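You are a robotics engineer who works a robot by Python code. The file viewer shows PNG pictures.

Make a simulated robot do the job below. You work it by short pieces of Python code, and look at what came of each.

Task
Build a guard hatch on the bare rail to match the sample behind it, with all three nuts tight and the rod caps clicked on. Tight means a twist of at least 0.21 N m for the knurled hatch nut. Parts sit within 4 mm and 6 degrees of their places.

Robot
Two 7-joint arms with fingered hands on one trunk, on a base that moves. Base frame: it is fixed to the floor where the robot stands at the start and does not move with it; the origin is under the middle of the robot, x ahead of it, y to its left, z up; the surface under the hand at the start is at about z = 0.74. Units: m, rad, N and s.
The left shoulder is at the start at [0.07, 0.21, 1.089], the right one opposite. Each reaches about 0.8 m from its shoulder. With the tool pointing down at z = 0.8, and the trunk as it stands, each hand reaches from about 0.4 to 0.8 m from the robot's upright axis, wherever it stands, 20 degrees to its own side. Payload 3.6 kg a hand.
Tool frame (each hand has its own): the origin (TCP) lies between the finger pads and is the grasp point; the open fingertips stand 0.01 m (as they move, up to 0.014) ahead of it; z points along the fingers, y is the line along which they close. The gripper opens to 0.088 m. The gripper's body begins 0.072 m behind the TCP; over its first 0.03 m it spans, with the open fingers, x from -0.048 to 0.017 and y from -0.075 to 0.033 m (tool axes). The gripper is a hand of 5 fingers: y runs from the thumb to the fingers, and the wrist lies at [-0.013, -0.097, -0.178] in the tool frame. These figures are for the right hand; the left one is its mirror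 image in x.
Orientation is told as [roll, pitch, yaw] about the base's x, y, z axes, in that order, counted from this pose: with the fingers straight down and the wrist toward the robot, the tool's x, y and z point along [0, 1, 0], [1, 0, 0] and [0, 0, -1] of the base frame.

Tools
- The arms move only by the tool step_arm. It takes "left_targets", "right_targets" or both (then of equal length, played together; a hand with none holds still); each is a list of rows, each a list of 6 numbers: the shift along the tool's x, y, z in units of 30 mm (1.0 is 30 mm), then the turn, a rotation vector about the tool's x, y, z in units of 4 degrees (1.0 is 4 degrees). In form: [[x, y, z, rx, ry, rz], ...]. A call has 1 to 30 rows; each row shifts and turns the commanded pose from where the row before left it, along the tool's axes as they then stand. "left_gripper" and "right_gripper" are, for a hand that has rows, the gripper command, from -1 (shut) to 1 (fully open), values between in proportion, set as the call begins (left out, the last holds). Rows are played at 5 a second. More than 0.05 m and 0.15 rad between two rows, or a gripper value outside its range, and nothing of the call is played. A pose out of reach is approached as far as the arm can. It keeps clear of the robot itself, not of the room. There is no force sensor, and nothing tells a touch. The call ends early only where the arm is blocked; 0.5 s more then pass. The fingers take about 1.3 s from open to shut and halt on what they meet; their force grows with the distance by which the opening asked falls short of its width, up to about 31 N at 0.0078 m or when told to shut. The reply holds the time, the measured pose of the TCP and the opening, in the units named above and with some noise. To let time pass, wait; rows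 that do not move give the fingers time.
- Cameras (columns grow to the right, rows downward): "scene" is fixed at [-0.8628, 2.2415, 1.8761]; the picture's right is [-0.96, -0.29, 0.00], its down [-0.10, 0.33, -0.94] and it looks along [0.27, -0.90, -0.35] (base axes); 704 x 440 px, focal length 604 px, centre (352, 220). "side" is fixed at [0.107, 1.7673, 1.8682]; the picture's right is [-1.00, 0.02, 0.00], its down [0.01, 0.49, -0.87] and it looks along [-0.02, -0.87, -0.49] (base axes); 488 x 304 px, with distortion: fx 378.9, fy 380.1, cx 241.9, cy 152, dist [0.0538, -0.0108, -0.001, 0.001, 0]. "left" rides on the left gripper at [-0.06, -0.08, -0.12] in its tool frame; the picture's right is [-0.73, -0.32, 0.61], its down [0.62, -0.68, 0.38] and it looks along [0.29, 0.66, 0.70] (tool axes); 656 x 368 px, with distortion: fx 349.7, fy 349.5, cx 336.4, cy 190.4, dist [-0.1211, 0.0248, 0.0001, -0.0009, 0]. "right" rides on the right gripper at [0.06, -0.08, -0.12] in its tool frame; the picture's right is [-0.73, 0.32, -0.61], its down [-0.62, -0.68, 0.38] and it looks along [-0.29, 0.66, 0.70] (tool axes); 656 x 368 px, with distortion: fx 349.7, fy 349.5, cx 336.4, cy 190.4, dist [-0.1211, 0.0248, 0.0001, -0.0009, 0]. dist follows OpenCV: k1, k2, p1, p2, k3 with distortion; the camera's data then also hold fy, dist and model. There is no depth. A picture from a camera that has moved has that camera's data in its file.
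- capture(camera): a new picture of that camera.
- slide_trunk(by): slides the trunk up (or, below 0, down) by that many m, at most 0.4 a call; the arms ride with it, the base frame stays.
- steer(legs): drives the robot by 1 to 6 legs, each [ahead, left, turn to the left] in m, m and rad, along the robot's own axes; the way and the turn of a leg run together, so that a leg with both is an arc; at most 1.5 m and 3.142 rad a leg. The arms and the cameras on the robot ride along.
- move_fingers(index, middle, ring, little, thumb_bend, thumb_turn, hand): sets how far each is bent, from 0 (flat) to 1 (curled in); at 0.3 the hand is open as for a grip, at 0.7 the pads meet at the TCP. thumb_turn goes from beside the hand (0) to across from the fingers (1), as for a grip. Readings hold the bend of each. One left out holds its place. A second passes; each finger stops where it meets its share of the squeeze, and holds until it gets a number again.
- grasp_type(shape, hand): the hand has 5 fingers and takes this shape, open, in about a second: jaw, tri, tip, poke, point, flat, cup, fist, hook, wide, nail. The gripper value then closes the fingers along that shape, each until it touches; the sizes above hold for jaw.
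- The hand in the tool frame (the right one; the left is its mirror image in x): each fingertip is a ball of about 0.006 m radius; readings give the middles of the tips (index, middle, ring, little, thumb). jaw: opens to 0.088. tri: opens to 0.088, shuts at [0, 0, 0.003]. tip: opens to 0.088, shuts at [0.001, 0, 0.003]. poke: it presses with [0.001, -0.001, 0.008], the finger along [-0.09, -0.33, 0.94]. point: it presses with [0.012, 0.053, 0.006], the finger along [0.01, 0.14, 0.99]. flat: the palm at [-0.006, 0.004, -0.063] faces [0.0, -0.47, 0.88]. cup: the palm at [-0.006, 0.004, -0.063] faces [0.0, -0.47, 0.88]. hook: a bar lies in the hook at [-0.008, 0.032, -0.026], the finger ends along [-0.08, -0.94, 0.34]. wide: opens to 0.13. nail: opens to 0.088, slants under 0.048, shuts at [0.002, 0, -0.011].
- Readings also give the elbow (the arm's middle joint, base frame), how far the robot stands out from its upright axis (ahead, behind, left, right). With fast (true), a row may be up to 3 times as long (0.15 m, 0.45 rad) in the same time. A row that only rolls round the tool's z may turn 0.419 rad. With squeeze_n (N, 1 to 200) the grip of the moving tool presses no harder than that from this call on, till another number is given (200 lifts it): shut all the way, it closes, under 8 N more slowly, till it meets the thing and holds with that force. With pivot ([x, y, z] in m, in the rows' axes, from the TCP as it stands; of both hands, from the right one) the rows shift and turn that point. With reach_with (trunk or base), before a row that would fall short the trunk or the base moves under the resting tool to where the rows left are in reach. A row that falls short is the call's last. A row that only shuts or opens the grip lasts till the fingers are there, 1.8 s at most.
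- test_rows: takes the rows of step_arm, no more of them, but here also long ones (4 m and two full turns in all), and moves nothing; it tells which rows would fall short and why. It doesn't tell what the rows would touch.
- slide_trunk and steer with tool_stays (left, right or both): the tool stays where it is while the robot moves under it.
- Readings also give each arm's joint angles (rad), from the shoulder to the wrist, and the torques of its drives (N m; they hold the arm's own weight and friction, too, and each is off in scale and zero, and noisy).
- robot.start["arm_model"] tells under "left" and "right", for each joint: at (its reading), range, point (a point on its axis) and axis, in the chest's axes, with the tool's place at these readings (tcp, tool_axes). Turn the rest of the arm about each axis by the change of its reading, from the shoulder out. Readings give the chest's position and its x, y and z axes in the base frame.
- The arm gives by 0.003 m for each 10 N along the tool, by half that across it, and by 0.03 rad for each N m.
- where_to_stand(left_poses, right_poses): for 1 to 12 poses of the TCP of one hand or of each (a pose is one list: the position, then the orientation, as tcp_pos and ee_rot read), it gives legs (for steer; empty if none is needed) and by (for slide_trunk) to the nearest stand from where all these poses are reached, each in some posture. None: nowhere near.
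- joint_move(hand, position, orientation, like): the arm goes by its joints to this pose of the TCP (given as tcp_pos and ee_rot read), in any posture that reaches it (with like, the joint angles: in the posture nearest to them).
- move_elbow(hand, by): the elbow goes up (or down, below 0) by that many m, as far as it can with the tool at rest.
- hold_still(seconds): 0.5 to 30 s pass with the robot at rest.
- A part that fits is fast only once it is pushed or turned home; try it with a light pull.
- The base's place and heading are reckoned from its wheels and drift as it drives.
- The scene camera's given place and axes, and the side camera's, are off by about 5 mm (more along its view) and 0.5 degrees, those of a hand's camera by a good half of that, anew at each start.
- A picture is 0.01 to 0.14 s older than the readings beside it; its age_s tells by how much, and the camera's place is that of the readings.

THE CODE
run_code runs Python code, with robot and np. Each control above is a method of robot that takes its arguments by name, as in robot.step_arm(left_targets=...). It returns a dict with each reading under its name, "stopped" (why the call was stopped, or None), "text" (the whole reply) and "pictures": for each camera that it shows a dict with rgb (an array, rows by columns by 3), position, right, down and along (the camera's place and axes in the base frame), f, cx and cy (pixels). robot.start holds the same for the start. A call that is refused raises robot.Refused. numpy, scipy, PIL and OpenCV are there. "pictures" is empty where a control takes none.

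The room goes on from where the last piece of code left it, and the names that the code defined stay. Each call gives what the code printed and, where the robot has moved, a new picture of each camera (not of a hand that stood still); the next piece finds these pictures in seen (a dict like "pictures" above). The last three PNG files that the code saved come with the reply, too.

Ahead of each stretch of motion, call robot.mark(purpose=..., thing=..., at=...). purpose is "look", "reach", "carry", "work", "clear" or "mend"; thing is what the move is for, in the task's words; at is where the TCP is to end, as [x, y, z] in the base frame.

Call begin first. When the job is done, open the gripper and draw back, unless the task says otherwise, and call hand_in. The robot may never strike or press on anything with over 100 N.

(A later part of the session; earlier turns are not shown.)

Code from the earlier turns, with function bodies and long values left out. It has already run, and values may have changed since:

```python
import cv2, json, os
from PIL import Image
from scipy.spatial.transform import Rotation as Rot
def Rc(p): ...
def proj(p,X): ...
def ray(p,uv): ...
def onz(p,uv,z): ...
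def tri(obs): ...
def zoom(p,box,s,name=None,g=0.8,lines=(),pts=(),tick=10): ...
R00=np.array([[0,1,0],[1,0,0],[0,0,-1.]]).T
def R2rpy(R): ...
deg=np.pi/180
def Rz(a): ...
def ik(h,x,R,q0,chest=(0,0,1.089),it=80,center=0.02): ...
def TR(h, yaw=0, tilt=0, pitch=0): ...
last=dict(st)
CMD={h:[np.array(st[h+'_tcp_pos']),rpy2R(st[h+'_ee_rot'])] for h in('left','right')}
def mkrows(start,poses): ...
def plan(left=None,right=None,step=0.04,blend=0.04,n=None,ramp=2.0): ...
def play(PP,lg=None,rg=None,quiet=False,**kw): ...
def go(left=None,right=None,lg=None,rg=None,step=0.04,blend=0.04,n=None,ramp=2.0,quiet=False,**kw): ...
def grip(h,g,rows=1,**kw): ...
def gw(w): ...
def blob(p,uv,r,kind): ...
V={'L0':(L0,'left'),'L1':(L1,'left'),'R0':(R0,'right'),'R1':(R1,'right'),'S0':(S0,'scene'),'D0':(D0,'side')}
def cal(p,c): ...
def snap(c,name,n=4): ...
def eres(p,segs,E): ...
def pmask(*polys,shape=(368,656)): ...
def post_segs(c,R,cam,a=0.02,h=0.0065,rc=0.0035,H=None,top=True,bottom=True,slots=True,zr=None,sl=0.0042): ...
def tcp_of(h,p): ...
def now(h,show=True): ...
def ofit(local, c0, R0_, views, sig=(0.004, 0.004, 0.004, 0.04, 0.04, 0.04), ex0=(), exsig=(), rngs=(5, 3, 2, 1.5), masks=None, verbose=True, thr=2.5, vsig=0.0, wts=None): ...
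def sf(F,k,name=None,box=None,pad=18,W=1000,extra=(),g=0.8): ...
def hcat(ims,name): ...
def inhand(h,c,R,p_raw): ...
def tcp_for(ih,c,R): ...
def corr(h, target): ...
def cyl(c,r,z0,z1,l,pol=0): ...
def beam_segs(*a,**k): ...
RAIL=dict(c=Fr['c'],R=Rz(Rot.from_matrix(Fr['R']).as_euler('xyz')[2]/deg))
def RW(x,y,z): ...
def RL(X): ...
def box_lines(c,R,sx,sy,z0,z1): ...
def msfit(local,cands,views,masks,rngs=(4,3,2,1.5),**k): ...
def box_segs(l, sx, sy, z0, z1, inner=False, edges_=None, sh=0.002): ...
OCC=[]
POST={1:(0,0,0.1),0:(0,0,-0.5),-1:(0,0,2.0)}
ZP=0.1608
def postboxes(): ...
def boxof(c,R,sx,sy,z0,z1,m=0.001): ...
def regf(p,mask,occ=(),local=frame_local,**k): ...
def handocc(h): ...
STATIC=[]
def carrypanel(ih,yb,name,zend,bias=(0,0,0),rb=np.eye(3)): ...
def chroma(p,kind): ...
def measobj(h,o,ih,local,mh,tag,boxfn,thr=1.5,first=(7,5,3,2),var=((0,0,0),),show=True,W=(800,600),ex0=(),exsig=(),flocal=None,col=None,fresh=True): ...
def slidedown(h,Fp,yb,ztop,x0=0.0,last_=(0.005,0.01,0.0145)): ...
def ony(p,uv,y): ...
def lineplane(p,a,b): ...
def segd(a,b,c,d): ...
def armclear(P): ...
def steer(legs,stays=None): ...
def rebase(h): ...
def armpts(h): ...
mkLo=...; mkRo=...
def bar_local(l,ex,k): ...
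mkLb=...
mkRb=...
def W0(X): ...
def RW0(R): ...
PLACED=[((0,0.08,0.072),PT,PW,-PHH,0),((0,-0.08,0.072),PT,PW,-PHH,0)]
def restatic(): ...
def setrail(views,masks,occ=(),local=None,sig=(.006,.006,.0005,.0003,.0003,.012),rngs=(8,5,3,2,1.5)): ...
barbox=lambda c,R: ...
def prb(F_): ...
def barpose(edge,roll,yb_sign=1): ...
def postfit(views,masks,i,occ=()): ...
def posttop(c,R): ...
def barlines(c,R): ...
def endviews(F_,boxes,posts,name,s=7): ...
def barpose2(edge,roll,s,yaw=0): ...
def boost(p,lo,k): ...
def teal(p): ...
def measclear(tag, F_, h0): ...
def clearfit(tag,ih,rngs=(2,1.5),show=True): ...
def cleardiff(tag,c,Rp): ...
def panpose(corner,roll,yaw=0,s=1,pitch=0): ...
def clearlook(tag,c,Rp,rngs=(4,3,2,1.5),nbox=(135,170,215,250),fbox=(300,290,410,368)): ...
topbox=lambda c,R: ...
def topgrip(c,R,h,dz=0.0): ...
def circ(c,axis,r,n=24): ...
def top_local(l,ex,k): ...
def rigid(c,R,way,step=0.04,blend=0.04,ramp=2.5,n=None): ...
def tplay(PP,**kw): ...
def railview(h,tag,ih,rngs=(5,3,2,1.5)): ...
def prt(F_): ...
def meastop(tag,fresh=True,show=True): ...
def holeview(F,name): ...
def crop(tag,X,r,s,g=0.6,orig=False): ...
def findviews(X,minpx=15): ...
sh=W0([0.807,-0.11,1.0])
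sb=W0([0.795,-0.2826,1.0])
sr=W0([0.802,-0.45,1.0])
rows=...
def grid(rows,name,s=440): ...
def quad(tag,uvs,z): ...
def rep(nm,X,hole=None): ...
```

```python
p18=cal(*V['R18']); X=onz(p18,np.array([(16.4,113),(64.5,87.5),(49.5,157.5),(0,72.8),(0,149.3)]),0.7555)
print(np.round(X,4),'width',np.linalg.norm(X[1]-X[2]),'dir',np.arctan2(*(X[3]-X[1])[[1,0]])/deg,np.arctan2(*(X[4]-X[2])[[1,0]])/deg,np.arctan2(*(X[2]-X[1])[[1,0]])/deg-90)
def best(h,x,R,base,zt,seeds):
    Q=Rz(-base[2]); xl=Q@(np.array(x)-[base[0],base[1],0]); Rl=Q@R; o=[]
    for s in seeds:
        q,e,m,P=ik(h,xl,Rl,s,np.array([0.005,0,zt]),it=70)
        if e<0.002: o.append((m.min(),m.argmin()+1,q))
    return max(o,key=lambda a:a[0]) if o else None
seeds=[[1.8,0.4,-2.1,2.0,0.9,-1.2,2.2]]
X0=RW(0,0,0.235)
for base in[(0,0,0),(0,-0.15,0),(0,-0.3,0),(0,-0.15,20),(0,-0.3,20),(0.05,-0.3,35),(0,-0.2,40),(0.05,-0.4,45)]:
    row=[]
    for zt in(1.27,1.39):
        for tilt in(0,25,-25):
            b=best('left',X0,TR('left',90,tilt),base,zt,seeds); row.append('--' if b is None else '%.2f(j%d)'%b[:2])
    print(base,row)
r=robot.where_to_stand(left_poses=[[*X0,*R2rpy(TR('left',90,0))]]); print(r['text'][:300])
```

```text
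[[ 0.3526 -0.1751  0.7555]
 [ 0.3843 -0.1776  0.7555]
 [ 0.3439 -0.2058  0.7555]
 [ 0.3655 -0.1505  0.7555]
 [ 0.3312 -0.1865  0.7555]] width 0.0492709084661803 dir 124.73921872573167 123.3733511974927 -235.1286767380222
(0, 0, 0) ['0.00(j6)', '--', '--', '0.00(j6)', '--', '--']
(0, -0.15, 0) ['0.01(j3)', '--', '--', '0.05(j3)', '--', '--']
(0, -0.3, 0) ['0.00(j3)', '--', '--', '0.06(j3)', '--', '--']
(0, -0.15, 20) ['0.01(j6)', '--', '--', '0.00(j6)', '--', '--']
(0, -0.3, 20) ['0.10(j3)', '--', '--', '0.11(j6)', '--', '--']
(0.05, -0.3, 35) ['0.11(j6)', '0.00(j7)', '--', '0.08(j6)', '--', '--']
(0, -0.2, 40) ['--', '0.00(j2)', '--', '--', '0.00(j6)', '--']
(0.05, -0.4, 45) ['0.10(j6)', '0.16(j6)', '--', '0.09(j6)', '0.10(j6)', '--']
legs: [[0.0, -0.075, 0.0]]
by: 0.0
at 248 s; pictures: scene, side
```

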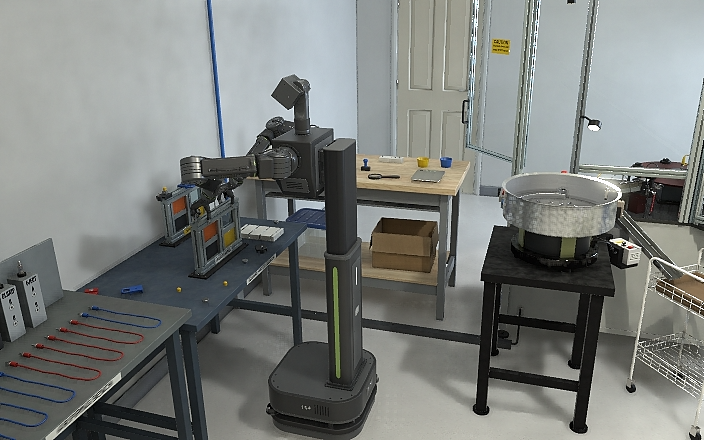

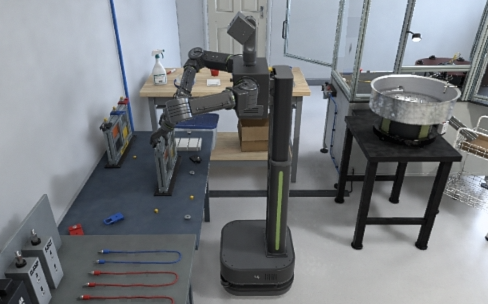

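```python
RAIL1=dict(c=np.array([0.4761,-0.0091,0.7885]),R=Rz(0.1))
W1=lambda X:RAIL['c']+RAIL['R']@RAIL1['R'].T@(np.array(X,float)-RAIL1['c'])
RW1=lambda R:RAIL['R']@RAIL1['R'].T@R
PLACED.append(((0,0,ZP+0.04),0.02,0.18,-0.04,0)); restatic()
Hc=W1([0.3526,-0.1751,0.7555]); HR=RW1(Rz(34.5))   # fitting frame: origin at the hole on the top face, axes as when mounted
def fitgrip(c,R,off,yaw=0,dz=-0.0045,ty=-0.0055):
    Rt=R@Rz(yaw)@R00; return c+R@[off[0],off[1],dz]-Rt@[0,ty,0.003],Rt
gH=fitgrip(Hc,HR,(0,0.006))
xl,Rl=CMD['left']; xr,Rr=CMD['right']
robot.mark(purpose='clear',thing='top rail',at=(xr+[0,0,0.05]).tolist())
play({h:[(CMD[h][0]+[0,0,0.002],CMD[h][1])] for h in CMD},lg=gw(0.066),rg=gw(0.066),quiet=True)
play({h:[tuple(CMD[h])] for h in CMD})
obsL2=(np.array([0.49,0.335,1.05]),TR('left',-52))
PL=plan(left=[(xl+[0,0,0.085],Rl),obsL2],step=0.04,blend=0.03,ramp=2.5)['left']
PR=plan(right=[(xr+[0,0,0.05],Rr),((0.405,-0.125,1.005),TR('right',15)),((0.375,-0.165,0.91),gH[1]),(gH[0]+[0,0,0.045],gH[1])],step=0.04,blend=0.03,ramp=2.5)['right']
n=max(len(PL),len(PR)); PP={'left':PL+[PL[-1]]*(n-len(PL)),'right':PR+[PR[-1]]*(n-len(PR))}
for a,b in zip(PP['left'],PP['right']): print(np.round(a[0],3),np.round(b[0],3))
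r=robot.test_rows(**{h+'_targets':mkrows(CMD[h],PP[h]) for h in PP}); print(r['text'][:200])
```

```text
t 250.0 chest [-0.0104, -0.0006, 1.2783]
left pos [0.4833 0.0947 0.9697] rpy [ 0.2  0.5 -1.8] w 0.0685 | meas-cmd mm [-2.4 -0.8  2.1] deg [ 0.17 -0.07 -0.3 ] q [1.632, 0.614, -2.082, 2.025, 0.682, -1.124, 1.728] elb [0.3214, 0.3611, 1.2788]
right pos [ 0.4799 -0.1131  0.973 ] rpy [-0.1  0.2 -1.6] w 0.0676 | meas-cmd mm [-0.8 -1.6  0.8] deg [-0.08 -0.06 -0.19] q [1.639, 0.648, -2.089, 2.056, 0.672, -1.157, 1.77] elb [0.3157, -0.3792, 1.2816]
[0.486 0.095 0.975] [ 0.481 -0.111  0.98 ]
[0.486 0.095 0.999] [ 0.48  -0.112  1.002]
[0.486 0.097 1.035] [ 0.464 -0.114  1.017]
[0.486 0.117 1.05 ] [ 0.434 -0.12   1.011]
[0.487 0.149 1.05 ] [ 0.408 -0.127  0.999]
[0.487 0.181 1.05 ] [ 0.394 -0.14   0.97 ]
[0.488 0.213 1.05 ] [ 0.384 -0.154  0.937]
[0.488 0.245 1.05 ] [ 0.374 -0.163  0.903]
[0.489 0.277 1.05 ] [ 0.366 -0.165  0.866]
[0.49  0.309 1.05 ] [ 0.358 -0.165  0.829]
[0.49  0.329 1.05 ] [ 0.354 -0.165  0.806]
[0.49  0.335 1.05 ] [ 0.352 -0.165  0.799]
every row is in reach
left fingertips at the last pose, as now bent (base frame): [[0.506, 0.299, 1.048], [0.517, 0.309, 1.049], [0.502, 0.351, 1.1], [0.508, 0.359, 1.106], [0.464, 0.366, 1.049]]
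righ
at 250 s; pictures: scene, right, left, side
```

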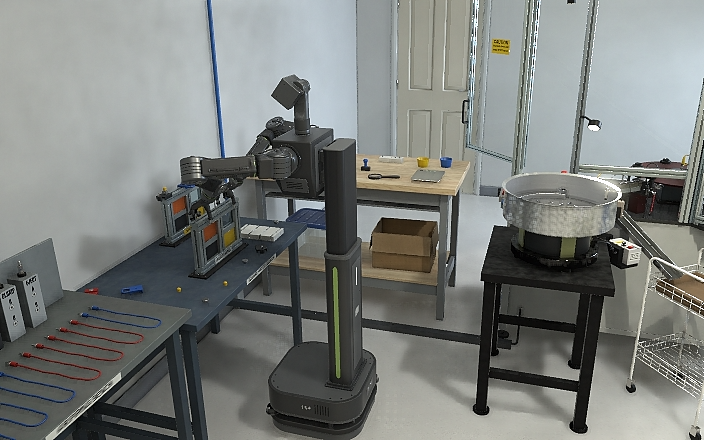

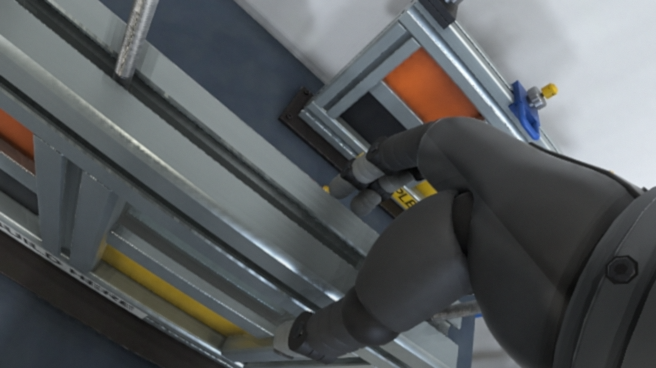

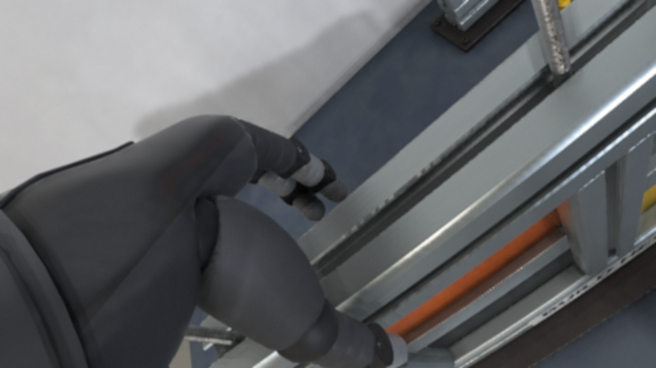

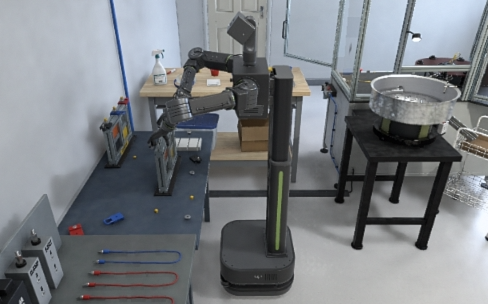

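```python
PR=plan(right=[(xr+[0,0,0.055],Rr),((0.392,-0.12,1.018),TR('right',22)),((0.37,-0.16,0.92),gH[1]),(gH[0]+[0,0,0.045],gH[1])],step=0.04,blend=0.025,ramp=2.5)['right']
n=max(len(PL),len(PR)); PP={'left':PL+[PL[-1]]*(n-len(PL)),'right':PR+[PR[-1]]*(n-len(PR))}
print([tuple(np.round(b[0][[0,2]],3)) for b in PR[:8]])
robot.mark(purpose='reach',thing='black hinge',at=gH[0].tolist())
tplay(PP); now('right'); now('left')
pr=snap('right','H1r',n=8); pl=snap('left','H1l',n=8)
zoom(pr,(120,130,420,368),3.8,'a.png',g=0.55,lines=box_lines(Hc+HR@[0,0.007,0],HR,0.0247,0.025,-0.0145,0)+[circ(Hc,[0,0,1],0.004)])
```

```text
[(np.float64(0.481), np.float64(0.98)), (np.float64(0.481), np.float64(1.004)), (np.float64(0.469), np.float64(1.024)), (np.float64(0.443), np.float64(1.022)), (np.float64(0.417), np.float64(1.02)), (np.float64(0.394), np.float64(1.012)), (np.float64(0.384), np.float64(0.981)), (np.float64(0.376), np.float64(0.945))]
t 253.8 chest [-0.0113, -0.0001, 1.2708]
left pos [0.4881 0.3359 1.0528] rpy [  0.1  -0.2 -52.2] w 0.0686 | meas-cmd mm [-1.9  0.9  2.8] deg [-0.07 -0.2  -0.2 ] q [1.815, 1.319, -1.991, 1.716, 2.021, -0.841, -0.721] elb [0.1589, 0.4989, 1.2841]
right pos [ 0.349  -0.1657  0.7987] rpy [-0.3  0.  34. ] w 0.0677 | meas-cmd mm [-3.3 -1.  -0.3] deg [-0.24 -0.16 -0.14] q [1.068, 0.96, -2.096, 2.019, -0.066, -0.649, 1.421] elb [0.2208, -0.4503, 1.1623]
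right cam-implied [ 0.3503 -0.1673  0.7988] -cmd mm [-2.  -2.6 -0.1] deg [-0.27 -0.25 -0.18]
left cam-implied [0.4885 0.3357 1.0516] -cmd mm [-1.5  0.7  1.6] deg [-0.1  -0.23 -0.01]
at 254 s; pictures: scene, right, left, side, a.png
```

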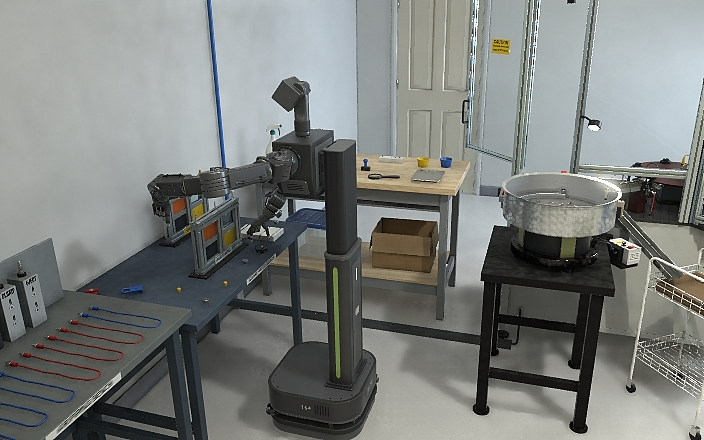

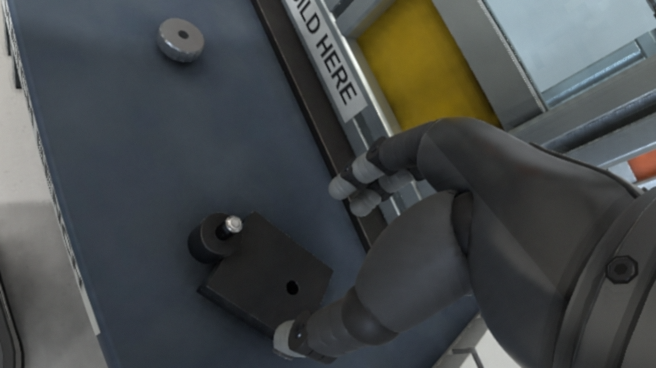

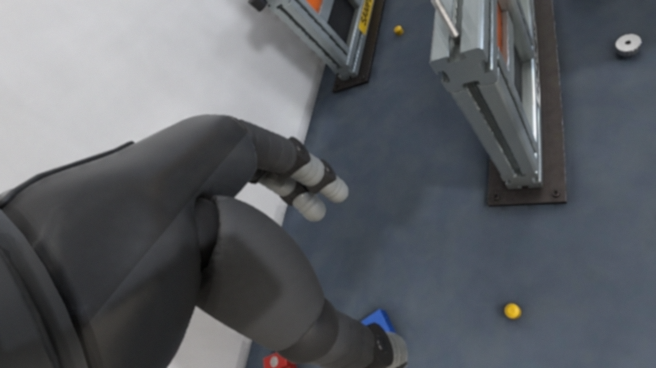

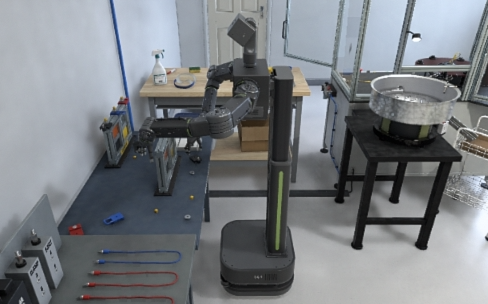

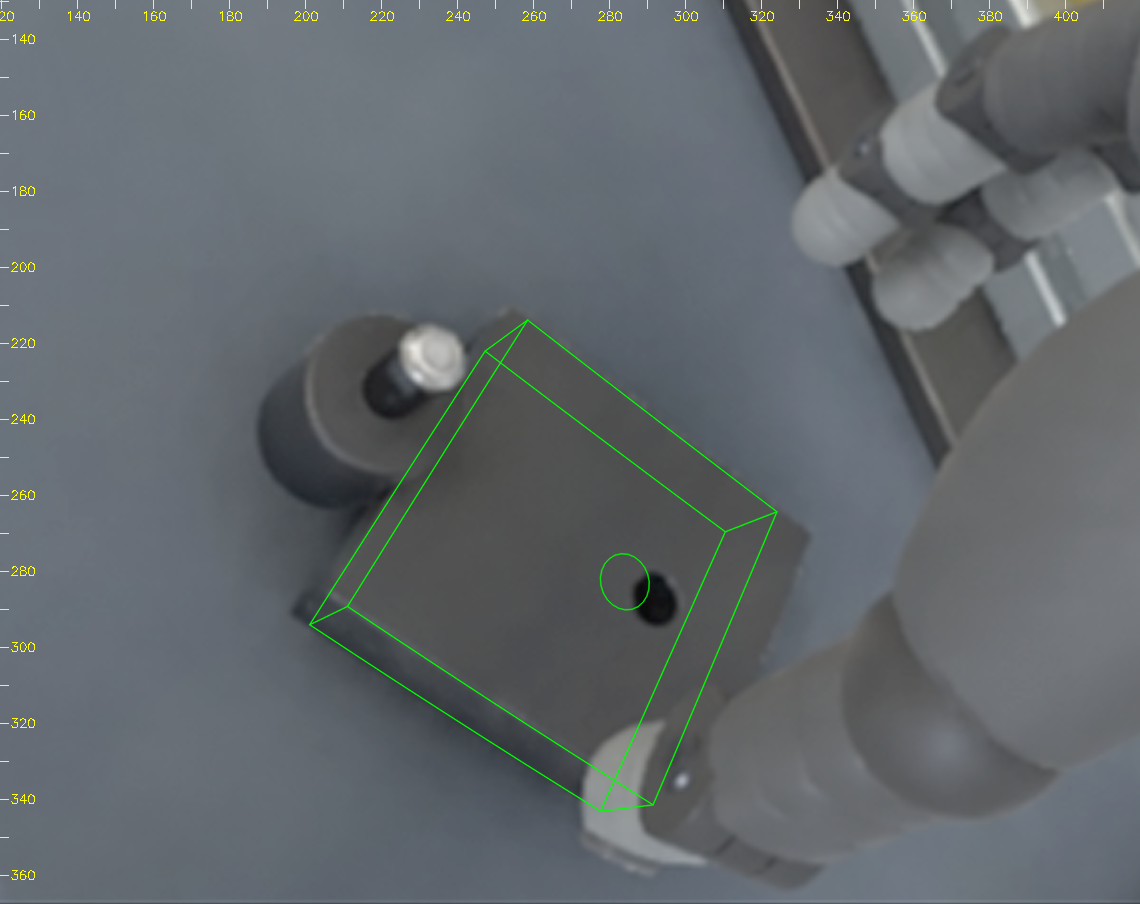

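```python
def ring(c,r,pol=0,n=16,a0=0,a1=360):
    t=np.linspace(a0,a1,n+1)*deg; P=[np.array(c)+r*np.array([np.cos(a),np.sin(a),0]) for a in t]
    return [(P[i],P[i+1],pol) for i in range(n)]
def plate_local(l,ex,skipy=(),H=0.0145):
    y0,y1,w,rh=ex; c=np.array([0,(y0+y1)/2,0]); sg=[]
    for A,B,p_ in box_segs(l-c,w,(y1-y0)/2,-H,0,inner=True,sh=0.002):
        A=A+c;B=B+c
        if abs(A[1]-B[1])<1e-6 and abs(A[0]-B[0])>0.01:
            if A[2]<-0.001: continue
            if any(abs(A[1]-(y1 if s>0 else y0))<1e-6 for s in skipy):
                sg+=[([-w+.002,A[1],0],[-0.014,A[1],0],0),([0.014,A[1],0],[w-.002,A[1],0],0)]; continue
        sg.append((A,B,0))
    return sg+ring([0,0,0],rh,n=10)
Hc2=onz(pr,(292,287.2),0.7555); print(Hc2)
X=onz(pr,np.array([(254.5,211),(333,271),(205,286)]),0.7555); print([np.round(HR.T@(x_-Hc2)*1e3,1) for x_ in X])
hl=lambda l,ex,k:plate_local(l,ex,skipy=(1,))
FH=ofit(hl,Hc2,HR,[boost(pr,10,3)],masks=[mkRo],sig=(.002,.002,.0003,.002,.002,.03),ex0=(-0.018,0.040,0.0247,0.0037),exsig=(.003,.003,.001,.0005),rngs=(3,2,1.5),thr=1.5); sf(FH,0,'a.png',g=1.0,pad=40)
HEX=tuple(FH['ex'])
hcat([zoom(pr,(145,5,215,75),10,g=0.7),zoom(pl,(605,20,656,70),14,g=0.7)],'b.png')
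```

```text
[ 0.3546 -0.1769  0.7555]
[array([24.1, 40.1,  0. ]), array([ 24.2, -20.1,   0. ]), array([-25.5,  40.6,   0. ])]
c [ 0.3542 -0.1771  0.7555] rot deg [-0.    0.03 34.48] ex [-0.0202  0.0405  0.0249  0.0039] | sd mm [0.32 0.38 0.3 ] deg [0.11 0.11 0.26] [0.56 0.49 0.1  0.31] [(173, 0.2)]
at 254 s; pictures: a.png, b.png
```

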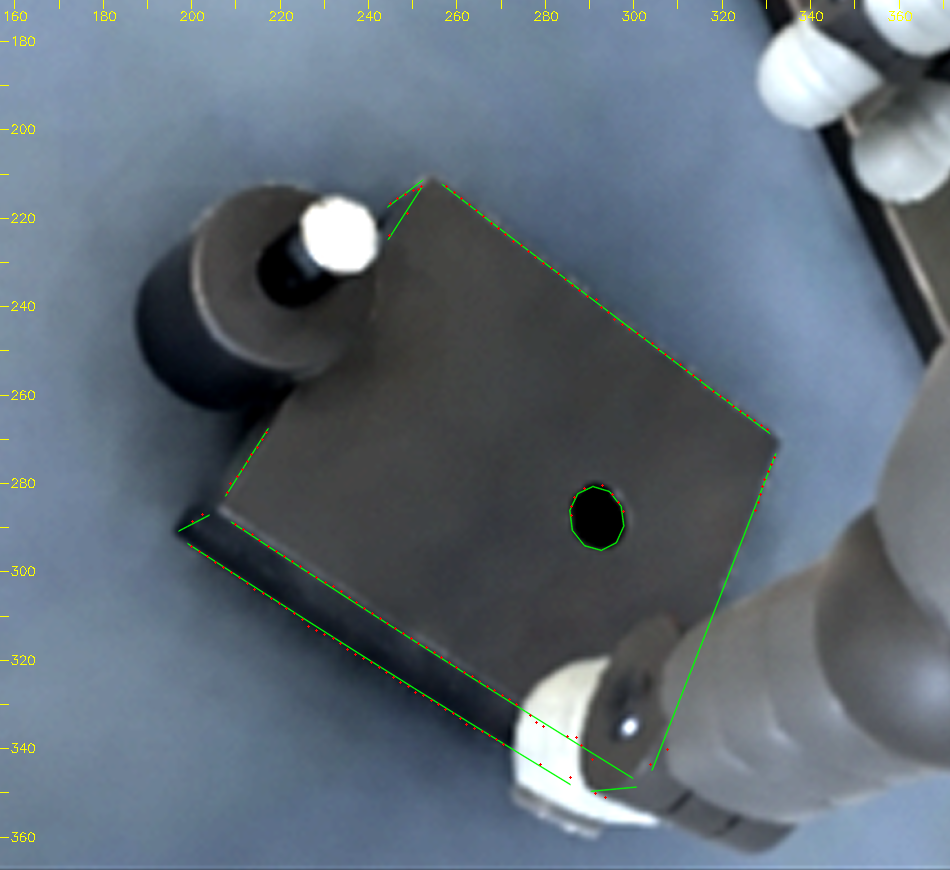

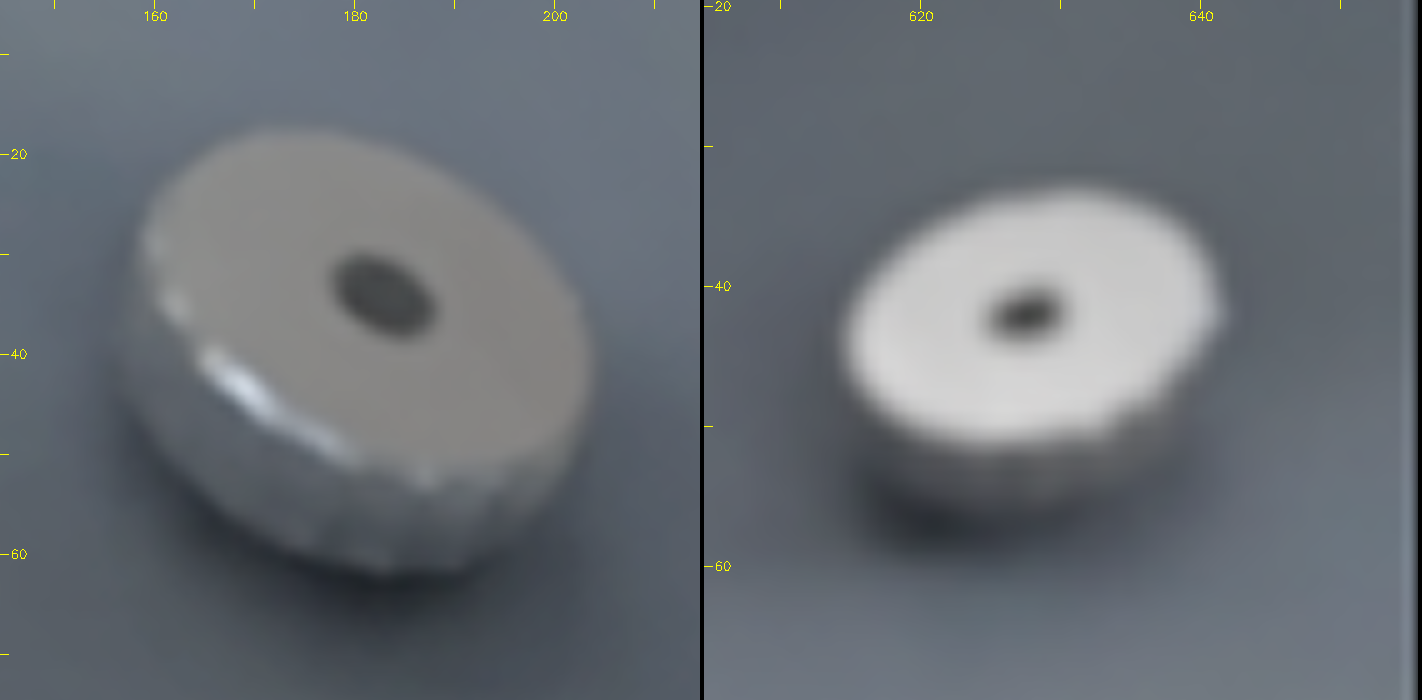

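```python
gH=fitgrip(FH['c'],FH['R'],(0,0.009))
go(right=[corr('right',gH)],step=0.02,ramp=1.5,quiet=True); now('right')
grip('right',-1,squeeze_n=12); print(last['right_fingertips'])
pr=snap('right','H2r',n=8)
mkRf=pmask([(655,190),(600,170),(520,140),(470,115),(430,115),(370,140),(335,170),(320,200),(330,222),(365,235),(372,240),(358,262),(352,286),(300,292),(280,305),(282,332),(330,348),(395,348),(470,295),(490,345),(520,368),(655,368)])
hl0=lambda l,ex,k:plate_local(l,HEX,skipy=(1,))
FH2=ofit(hl0,FH['c'],FH['R'],[boost(pr,10,3)],masks=[mkRf],sig=(.002,.002,.001,.02,.02,.03),rngs=(5,3,2,1.5),thr=1.5); sf(FH2,0,'b.png',g=1.0,pad=40,W=800)
ihH=inhand('right',FH2['c'],FH2['R'],V['H2r'][0]); print(np.round(ihH[0]*1e3,1),np.round(Rot.from_matrix(R00@ihH[1]).as_euler('xyz')/deg,2))
tg=corr('right',tcp_for(ihH,RW(0,0.16,0.235+0.0145+0.012),RAIL['R'])); print(tg[0],R2rpy(tg[1])/deg)
x0,R0_=CMD['right']
PP=plan(right=[(x0+[0,0,0.06],R0_),((0.375,-0.06,0.92),TR('right',22)),((0.385,0.06,1.04),TR('right',10)),((0.42,0.135,1.065),tg[1]),(tg[0]+[0,0,0.008],tg[1]),tg],step=0.04,blend=0.04,ramp=2.5)
for a in PP['right']: print(np.round(a[0],3))
r=robot.test_rows(right_targets=mkrows(CMD['right'],PP['right'])); print(r['text'][:300])
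```

```text
right cam-implied [ 0.3536 -0.1649  0.7534] -cmd mm [-2.  -0.9 -0.8] deg [ 0.05 -0.08 -0.12]
t 256.5 chest [-0.0112, 0.0, 1.2708]
right pos [ 0.3523 -0.1662  0.7544] rpy [ 0.2 -0.1 34.4] w 0.0473 | meas-cmd mm [-3.3 -2.2  0.3] deg [-0.08 -0.22 -0.22] q [0.962, 0.883, -2.065, 1.852, -0.176, -0.572, 1.508] elb [0.2211, -0.4327, 1.1393]
[[0.0082, 0.0246, 0.0041], [-0.0069, 0.0281, 0.0038], [-0.0208, -0.0057, -0.0467], [-0.0298, -0.0073, -0.0525], [0.0, -0.034, 0.0034]]
c [ 0.3535 -0.1767  0.7561] rot deg [ 0.25 -1.47 35.01] ex [] | sd mm [0.45 0.22 0.84] deg [0.92 0.73 0.41] [] [(98, 0.67)] 
[-9.6 -7.1 -2.4] [-0.04 -1.39  0.48]
[0.4855 0.1627 1.0478] [-0.0059  1.555  -0.647 ]
[ 0.356 -0.164  0.762]
[ 0.356 -0.164  0.784]
[ 0.357 -0.156  0.818]
[ 0.361 -0.133  0.846]
[ 0.366 -0.107  0.872]
[ 0.371 -0.081  0.899]
[ 0.375 -0.055  0.925]
[ 0.378 -0.029  0.951]
[ 0.38  -0.002  0.978]
[0.382 0.024 1.004]
[0.386 0.051 1.029]
[0.395 0.081 1.046]
[0.41  0.113 1.057]
[0.433 0.138 1.062]
[0.465 0.154 1.059]
[0.485 0.162 1.055]
[0.485 0.163 1.048]
every row is in reach
right fingertips at the last pose, as now bent (base frame): [[0.509, 0.17, 1.042], [0.512, 0.155, 1.043], [0.479, 0.141, 1.094], [0.478, 0.132, 1.099], [0.45, 0.162, 1.045]]
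at 256 s; pictures: scene, right, side, b.png
```

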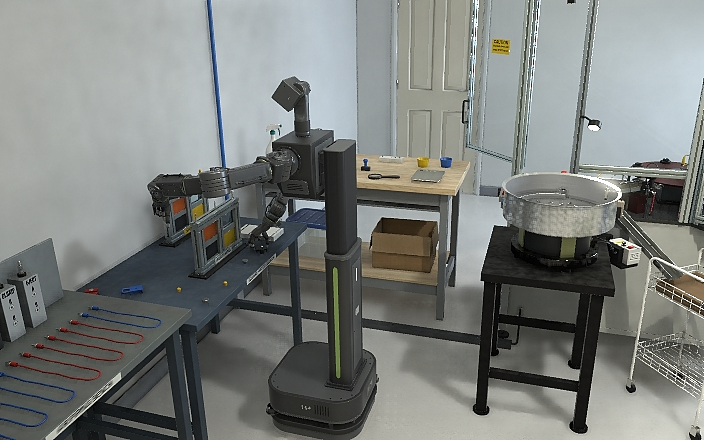

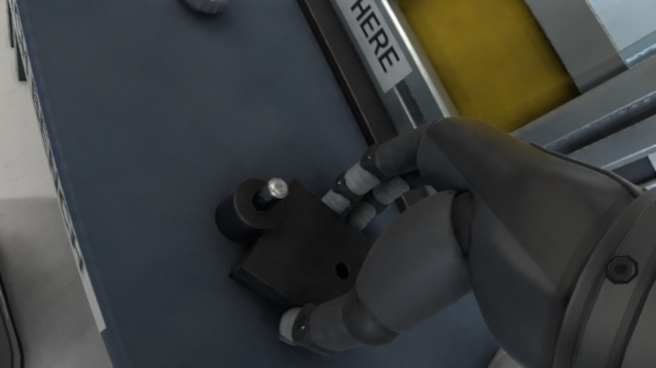

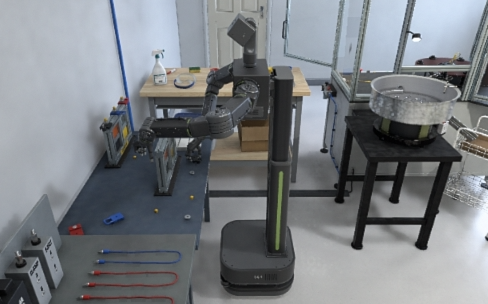

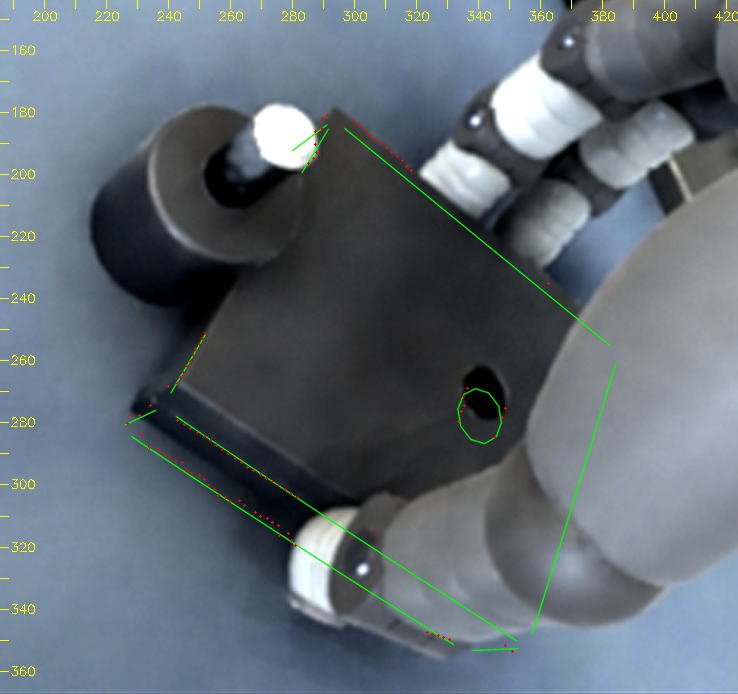

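```python
def holefit(p,local,c,R,mask,r=9,pic=None,sig=(.0015,.0015,.0015,.04,.04,.05),kind='dark',var=(0,-2,2,-5,5)):
    uv=blob(p,proj(p,c)[0],r+4,kind); uv=blob(p,uv,r+2,kind)
    v=ray(p,uv); n=R[:,2]; c2=p['position']+v*((c-p['position'])@n)/(v@n)
    F=msfit(local,[(c2,R@Rz(a)) for a in var],[pic or p],[mask],sig=sig,rngs=(4,3,2,1.5),thr=1.5); F['uv']=uv
    print('hole px',uv,'fit px',np.round(proj(p,F['c'])[0],2),'n',len(F['Es'][0]),'res',round(float(np.median(abs(eres(p,F['segs'][0],F['Es'][0])))),2))
    return F
FH2=holefit(pr,hl0,onz(pr,(342,270.5),0.7555),FH['R'],mkRf,pic=boost(pr,10,3)); sf(FH2,0,'b.png',g=1.0,pad=40,W=800)
ihH=inhand('right',FH2['c'],FH2['R'],V['H2r'][0]); print(np.round(ihH[0]*1e3,1),np.round(Rot.from_matrix(R00@ihH[1]).as_euler('xyz')/deg,2))
tg=corr('right',tcp_for(ihH,RW(0,0.16,0.235+0.0145+0.010),RAIL['R'])); print(tg[0],R2rpy(tg[1])/deg)
PP=plan(right=[(x0+[0,0,0.06],R0_),((0.375,-0.06,0.92),TR('right',22)),((0.38,0.06,1.045),TR('right',10)),((0.42,0.135,1.065),tg[1]),(tg[0]+[0,0,0.008],tg[1]),tg],step=0.04,blend=0.04,ramp=2.5)
robot.mark(purpose='carry',thing='black hinge',at=RW(0,0.169,0.207).tolist())
tplay(PP); now('right'); print(last['right_fingertips'])
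pr=snap('right','H3r',n=8); pl=snap('left','H3l',n=8)
x,R=tcp_of('right',V['H3r'][0])
FH3=holefit(pr,hl0,x+R@ihH[0],R@ihH[1],mkRf,pic=boost(pr,10,3)); sf(FH3,0,'a.png',g=1.0,pad=60,W=900)
```

```text
scores [85, 85, 85, 45, 83]
hole px [341.59 270.45] fit px [341.71 270.59] n 104 res 0.16
[-9.  -3.7 -2.5] [0.04 0.85 1.29]
[0.4823 0.1621 1.046 ] [-0.0569 -0.6913 -1.4624]
t 260.5 chest [-0.0105, 0.0027, 1.2714]
right pos [0.4801 0.1643 1.0456] rpy [-0.2 -0.8 -1.3] w 0.0422 | meas-cmd mm [-2.2  2.2 -0.4] deg [-0.12 -0.11  0.14] q [1.663, -0.176, -1.824, 1.436, 1.028, -1.395, 1.752] elb [0.3529, -0.1308, 1.291]
right cam-implied [0.4803 0.1652 1.0443] -cmd mm [-2.   3.1 -1.7] deg [-0.15 -0.06  0.14]
[[0.0088, 0.025, 0.0023], [-0.0064, 0.0253, 0.0028], [-0.0199, -0.0049, -0.0533], [-0.0297, -0.0061, -0.0578], [-0.0002, -0.0309, 0.0029]]
scores [91, 89, 90, 39, 90]
hole px [343.79 267.04] fit px [343.22 267.2 ] n 105 res 0.21
at 260 s; pictures: scene, right, side, b.png, a.png
```

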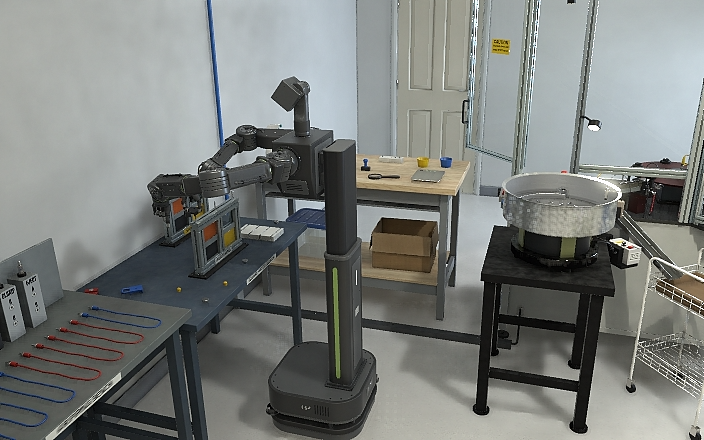

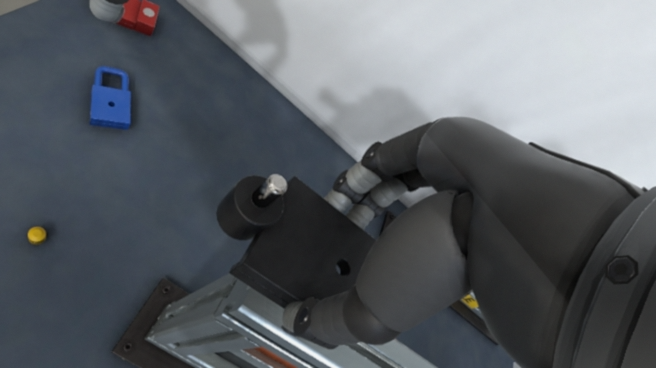

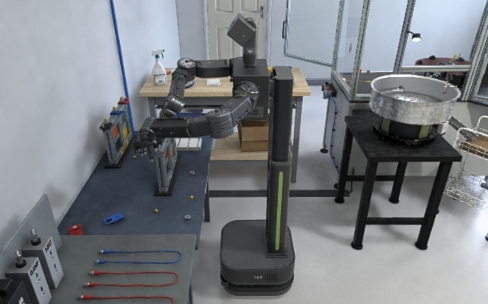

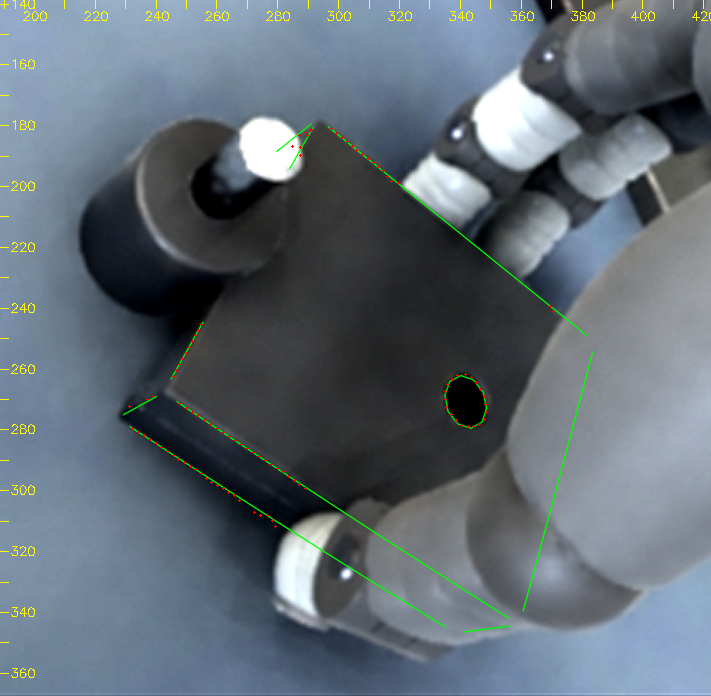

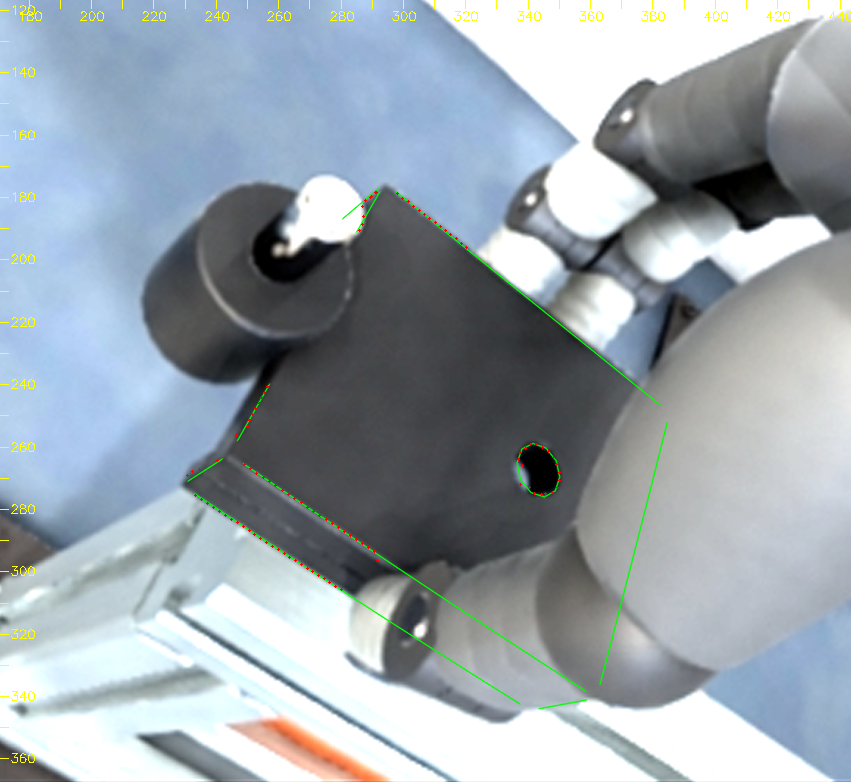

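```python
TOPEX=[0,0,0,0]  # dx at the left rod, dx at the right rod, dy, dz
RODZ={1:(0.204,0.232),0:(0.204,0.232),-1:(0.204,0.232)}
def frame2(l,ex,k):
    e=ex if len(ex) else TOPEX
    sg=[]
    for i in(1,0,-1):
        if RODZ[i]: sg+=cyl([0,0.16*i],0.003,*RODZ[i],l)
        sg+=post_segs(np.array([POST[i][0],0.16*i+POST[i][1],ZP]),Rz(POST[i][2]),l,top=False,bottom=False)
    sg+=beam_segs(l,-0.175,0.175,-0.02,skip=(-0.16,0,0.16),low=False)
    px,py,pz=0.044,0.2008,-0.04
    sg+=[([px,-py+.005,pz],[px,py-.005,pz],0)]
    for s in(1,-1):
        if py-0.15<l[1]*s<py+0.25: sg+=[([-px+.004,s*py,pz],[px-.004,s*py,pz],0)]
    c=np.array([(e[0]+e[1])/2,e[2],ZP+0.02+e[3]]); Q=Rz(-(e[0]-e[1])/0.32/deg)
    sg+=[(c+Q@np.array(A),c+Q@np.array(B),p_) for A,B,p_ in top_local(Q.T@(l-c),(),k)]
    out=[]
    for A,B,pol in sg:
        A=np.array(A,float);B=np.array(B,float); n=max(1,int(np.linalg.norm(B-A)/0.04))
        out+=[(A+(B-A)*i/n,A+(B-A)*(i+1)/n,pol) for i in range(n)]
    return out
PLACED[-1]=((0,0,ZP+0.0385),0.0185,0.1785,-0.037,0); restatic()
OCC[:]=postboxes()+STATIC
vs=[cal(*V[t]) for t in('t6l','t6r','H1l')]
F_=ofit(frame2,RAIL['c'],RAIL['R'],vs,masks=[mkLb,mkRb,mkLo],sig=(.001,.001,.0005,.001,.001,.002),ex0=(0,0,0,0),exsig=(.0007,.0007,.0007,.0005),vsig=0.002,rngs=(4,3,2,1.5)); OCC[:]=[]
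hcat([sf(F_,0,box=(380,0,656,368),W=620),sf(F_,1,box=(0,0,276,368),W=620),sf(F_,2,box=(400,0,600,220),W=620)],'a.png')
zoom(pl,(400,0,530,110),8,'b.png',g=0.7)
```

```text
c [ 0.4758 -0.0075  0.7883] rot deg [ 0.05 -0.02 -0.37] ex [ 0.0005 -0.0004 -0.0007  0.0005] | sd mm [0.76 0.76 0.46] deg [0.04 0.03 0.05] [0.14 0.21 0.31 0.41] [(941, 0.34), (890, 0.57), (389, 0.3)] ('voff', array([ 0.5, -0.4, -2.2, -0. , -0.3,  0.6,  0.1,  0.9, -0.7]))
at 260 s; pictures: a.png, b.png
```

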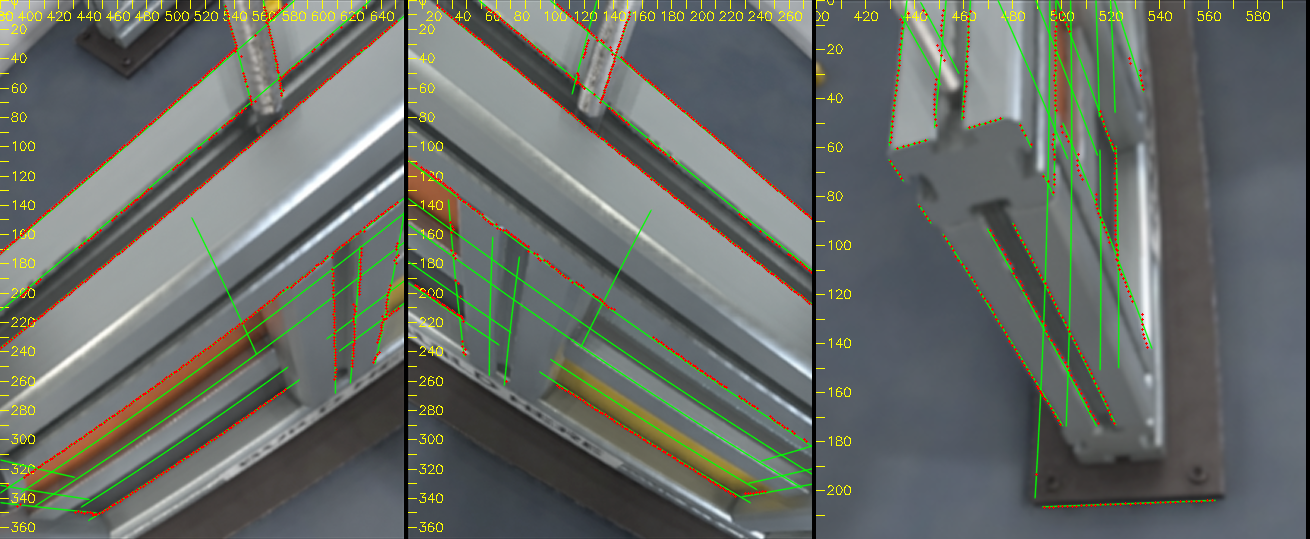

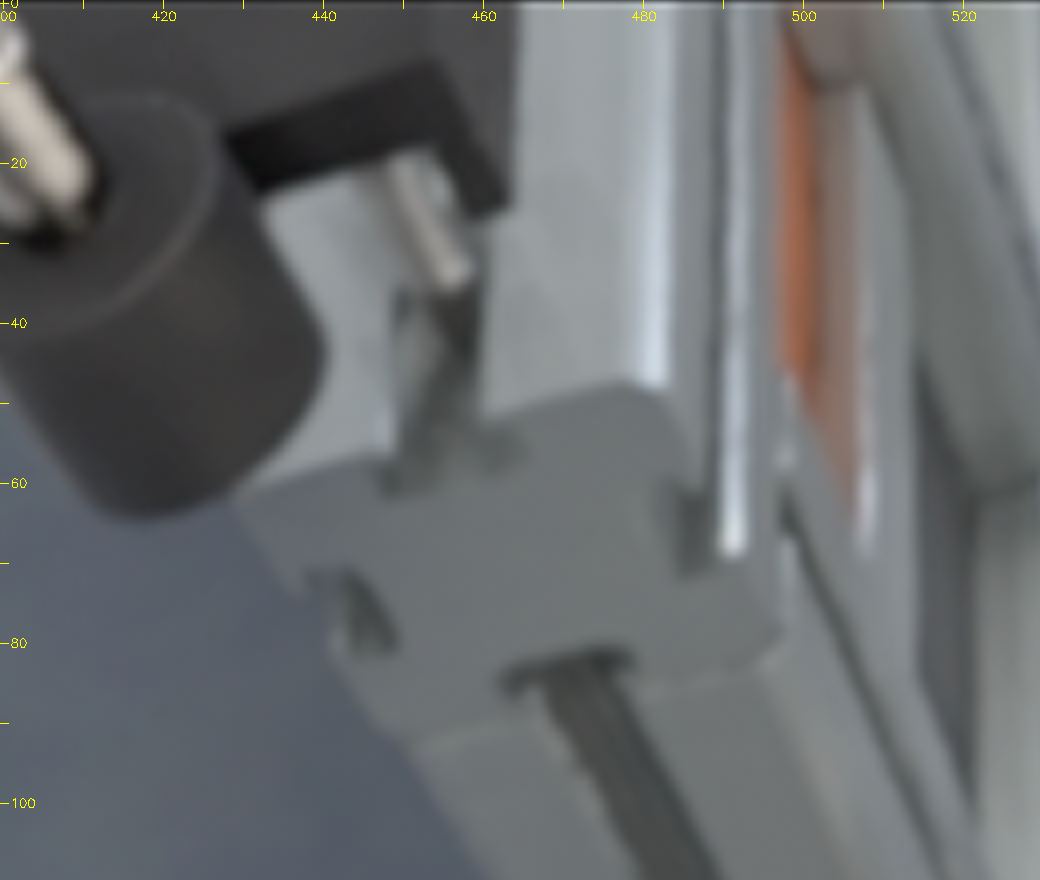

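```python
TOPEX=[0.0004,-0.0003,-0.0005,0.0003]
def endface(l,y,s,w,x0=0.0,T=0.008,H=0.0145,lip=0.004):
    sg=[]
    if l[1]*s>y*s:
        for t in(1,-1):
            sg+=[([t*max(x0,0.001),y,-T],[t*(w-lip-.001),y,-T],0),([t*(w-lip),y,-T-.001],[t*(w-lip),y,-H+.001],0),([t*(w-lip+.0005),y,-H],[t*(w-.0005),y,-H],0)]
    return sg
def vcyl(l,c,r,z0,z1,top=True,bottom=True,n=16):
    sg=cyl(np.array(c),r,z0+0.001,z1-0.001,l)
    a=np.arctan2(l[1]-c[1],l[0]-c[0])/deg
    if top: sg+=ring([*c,z1],r,n=n//2,a0=a+95,a1=a+265)
    if bottom: sg+=ring([*c,z0],r,n=n//2,a0=a-80,a1=a+80)
    return sg
KEX=(0.050,0.011,0.005)
def hinge_local(l,ex,k):
    ky,kr,kz=ex if len(ex) else KEX
    sg=plate_local(l,HEX,skipy=(1,))+endface(l,HEX[1],1,HEX[2],0.014)
    kn=vcyl(l,(0,ky),kr,-0.0145,kz)
    return sg+[s for s in kn if min(s[0][1],s[1][1])>HEX[1]+0.004]
FK=ofit(hinge_local,FH['c'],FH['R'],[boost(cal(*V['H1r']),10,3)],masks=[mkRo],sig=(.0003,.0003,.0002,.002,.002,.005),ex0=KEX,exsig=(.003,.002,.004),rngs=(6,4,3,2,1.5),thr=1.5); KEX=tuple(FK['ex'])
def fitbox(c,R,y0=-0.021,y1=0.063,w=0.026,z0=-0.0145,z1=0.004): return boxof(c+R@[0,(y0+y1)/2,0],R,w,(y1-y0)/2,z0,z1,0)
def reg2(p,mask,occ,**k):
    k.setdefault('sig',(.0025,.0025,.0025,.0015,.0015,.002))
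    return regf(p,mask,list(occ)+STATIC,local=frame2,**k)
def prf(F,i): print('hole top',np.round((RL(F['c'])-[0,0.16*i,0])*1e3,1),'hole bottom',np.round((RL(F['c']+F['R']@[0,0,-0.008])-[0,0.16*i,0])*1e3,1),'rot',np.round(Rot.from_matrix(RAIL['R'].T@F['R']).as_euler('xyz')/deg,2))
def measfit(h,o,ih,local,mh,mo,tag,i,boxfn,pic=lambda p:p,fresh=True,kind='dark',hole=True):
    if fresh:
        now(h); snap(h,tag+h[0],n=8)
        if o: snap(o,tag+o[0],n=8)
    p=cal(*V[tag+h[0]]); x,R=tcp_of(h,V[tag+h[0]][0])
    if hole: F0=holefit(p,local,x+R@ih[0],R@ih[1],mh,pic=pic(p),kind=kind)
    else: F0=ofit(local,x+R@ih[0],R@ih[1],[pic(p)],masks=[mh],sig=(.001,.001,.001,.03,.03,.04),rngs=(5,3,2,1.5),thr=1.5,verbose=False)
    ih2=inhand(h,F0['c'],F0['R'],V[tag+h[0]][0]); print('in hand',np.round(ih2[0]*1e3,1),'change deg',np.round(Rot.from_matrix(ih2[1]@ih[1].T).as_rotvec()/deg,1))
    bx=boxfn(F0['c'],F0['R']); q,Fr=reg2(p,mh,[bx]); dR=Rc(q).T@Rc(p)
    F=dict(c=q['position']+dR@(F0['c']-p['position']),R=dR@F0['R']); prf(F,i); ims=[sf(F0,0,W=600,pad=30,g=1.0),sf(Fr,0,W=600)]
    if o:
        q2,Fr2=reg2(cal(*V[tag+o[0]]),mo,[bx]+handocc(h))
        F=ofit(local,F['c'],F['R'],[pic(q),pic(q2)],masks=[mh,mo],sig=(.002,.002,.002,.03,.03,.03),vsig=0.0005,rngs=(4,3,2,1.5),thr=1.5); prf(F,i); ims.append(sf(F,1,W=600,g=1.0))
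    F['q']=q; hcat(ims,'a.png')
    return F,ih2
FH3,ihH=measfit('right','left',ihH,hinge_local,mkRf,mkLo,'H3',1,fitbox,pic=lambda p:boost(p,10,2),fresh=False)
```

```text
Traceback (most recent call last):
  File "code164", line 21, in <module>
    FK=ofit(hinge_local,FH['c'],FH['R'],[boost(cal(*V['H1r']),10,3)],masks=[mkRo],sig=(.0003,.0003,.0002,.002,.002,.005),ex0=KEX,exsig=(.003,.002,.004),rngs=(6,4,3,2,1.5),thr=1.5); KEX=tuple(FK['ex'])
  File "code22", line 20, in ofit
    s=least_squares(res,(x-x0)/sig,jac=jac,method='lm',max_nfev=25,xtol=1e-5,ftol=1e-5); x=x0+s.x*sig
  File "code22", line 15, in res
    e=eres(p,world(xx,k,ls[k]),Es[k])/0.5; c=max(1.0,rg_/1.5)
      ~~~~^^^^^^^^^^^^^^^^^^^^^^^^^^^
  File "code18", line 29, in eres
    uv=proj(p,A[i]+(B[i]-A[i])*E[:,1:2]); return ((uv-E[:,2:4])*E[:,4:6]).sum(1)
              ~^^^
IndexError: index 35 is out of bounds for axis 0 with size 35
at 260 s; pictures: none, as the robot has not moved
```

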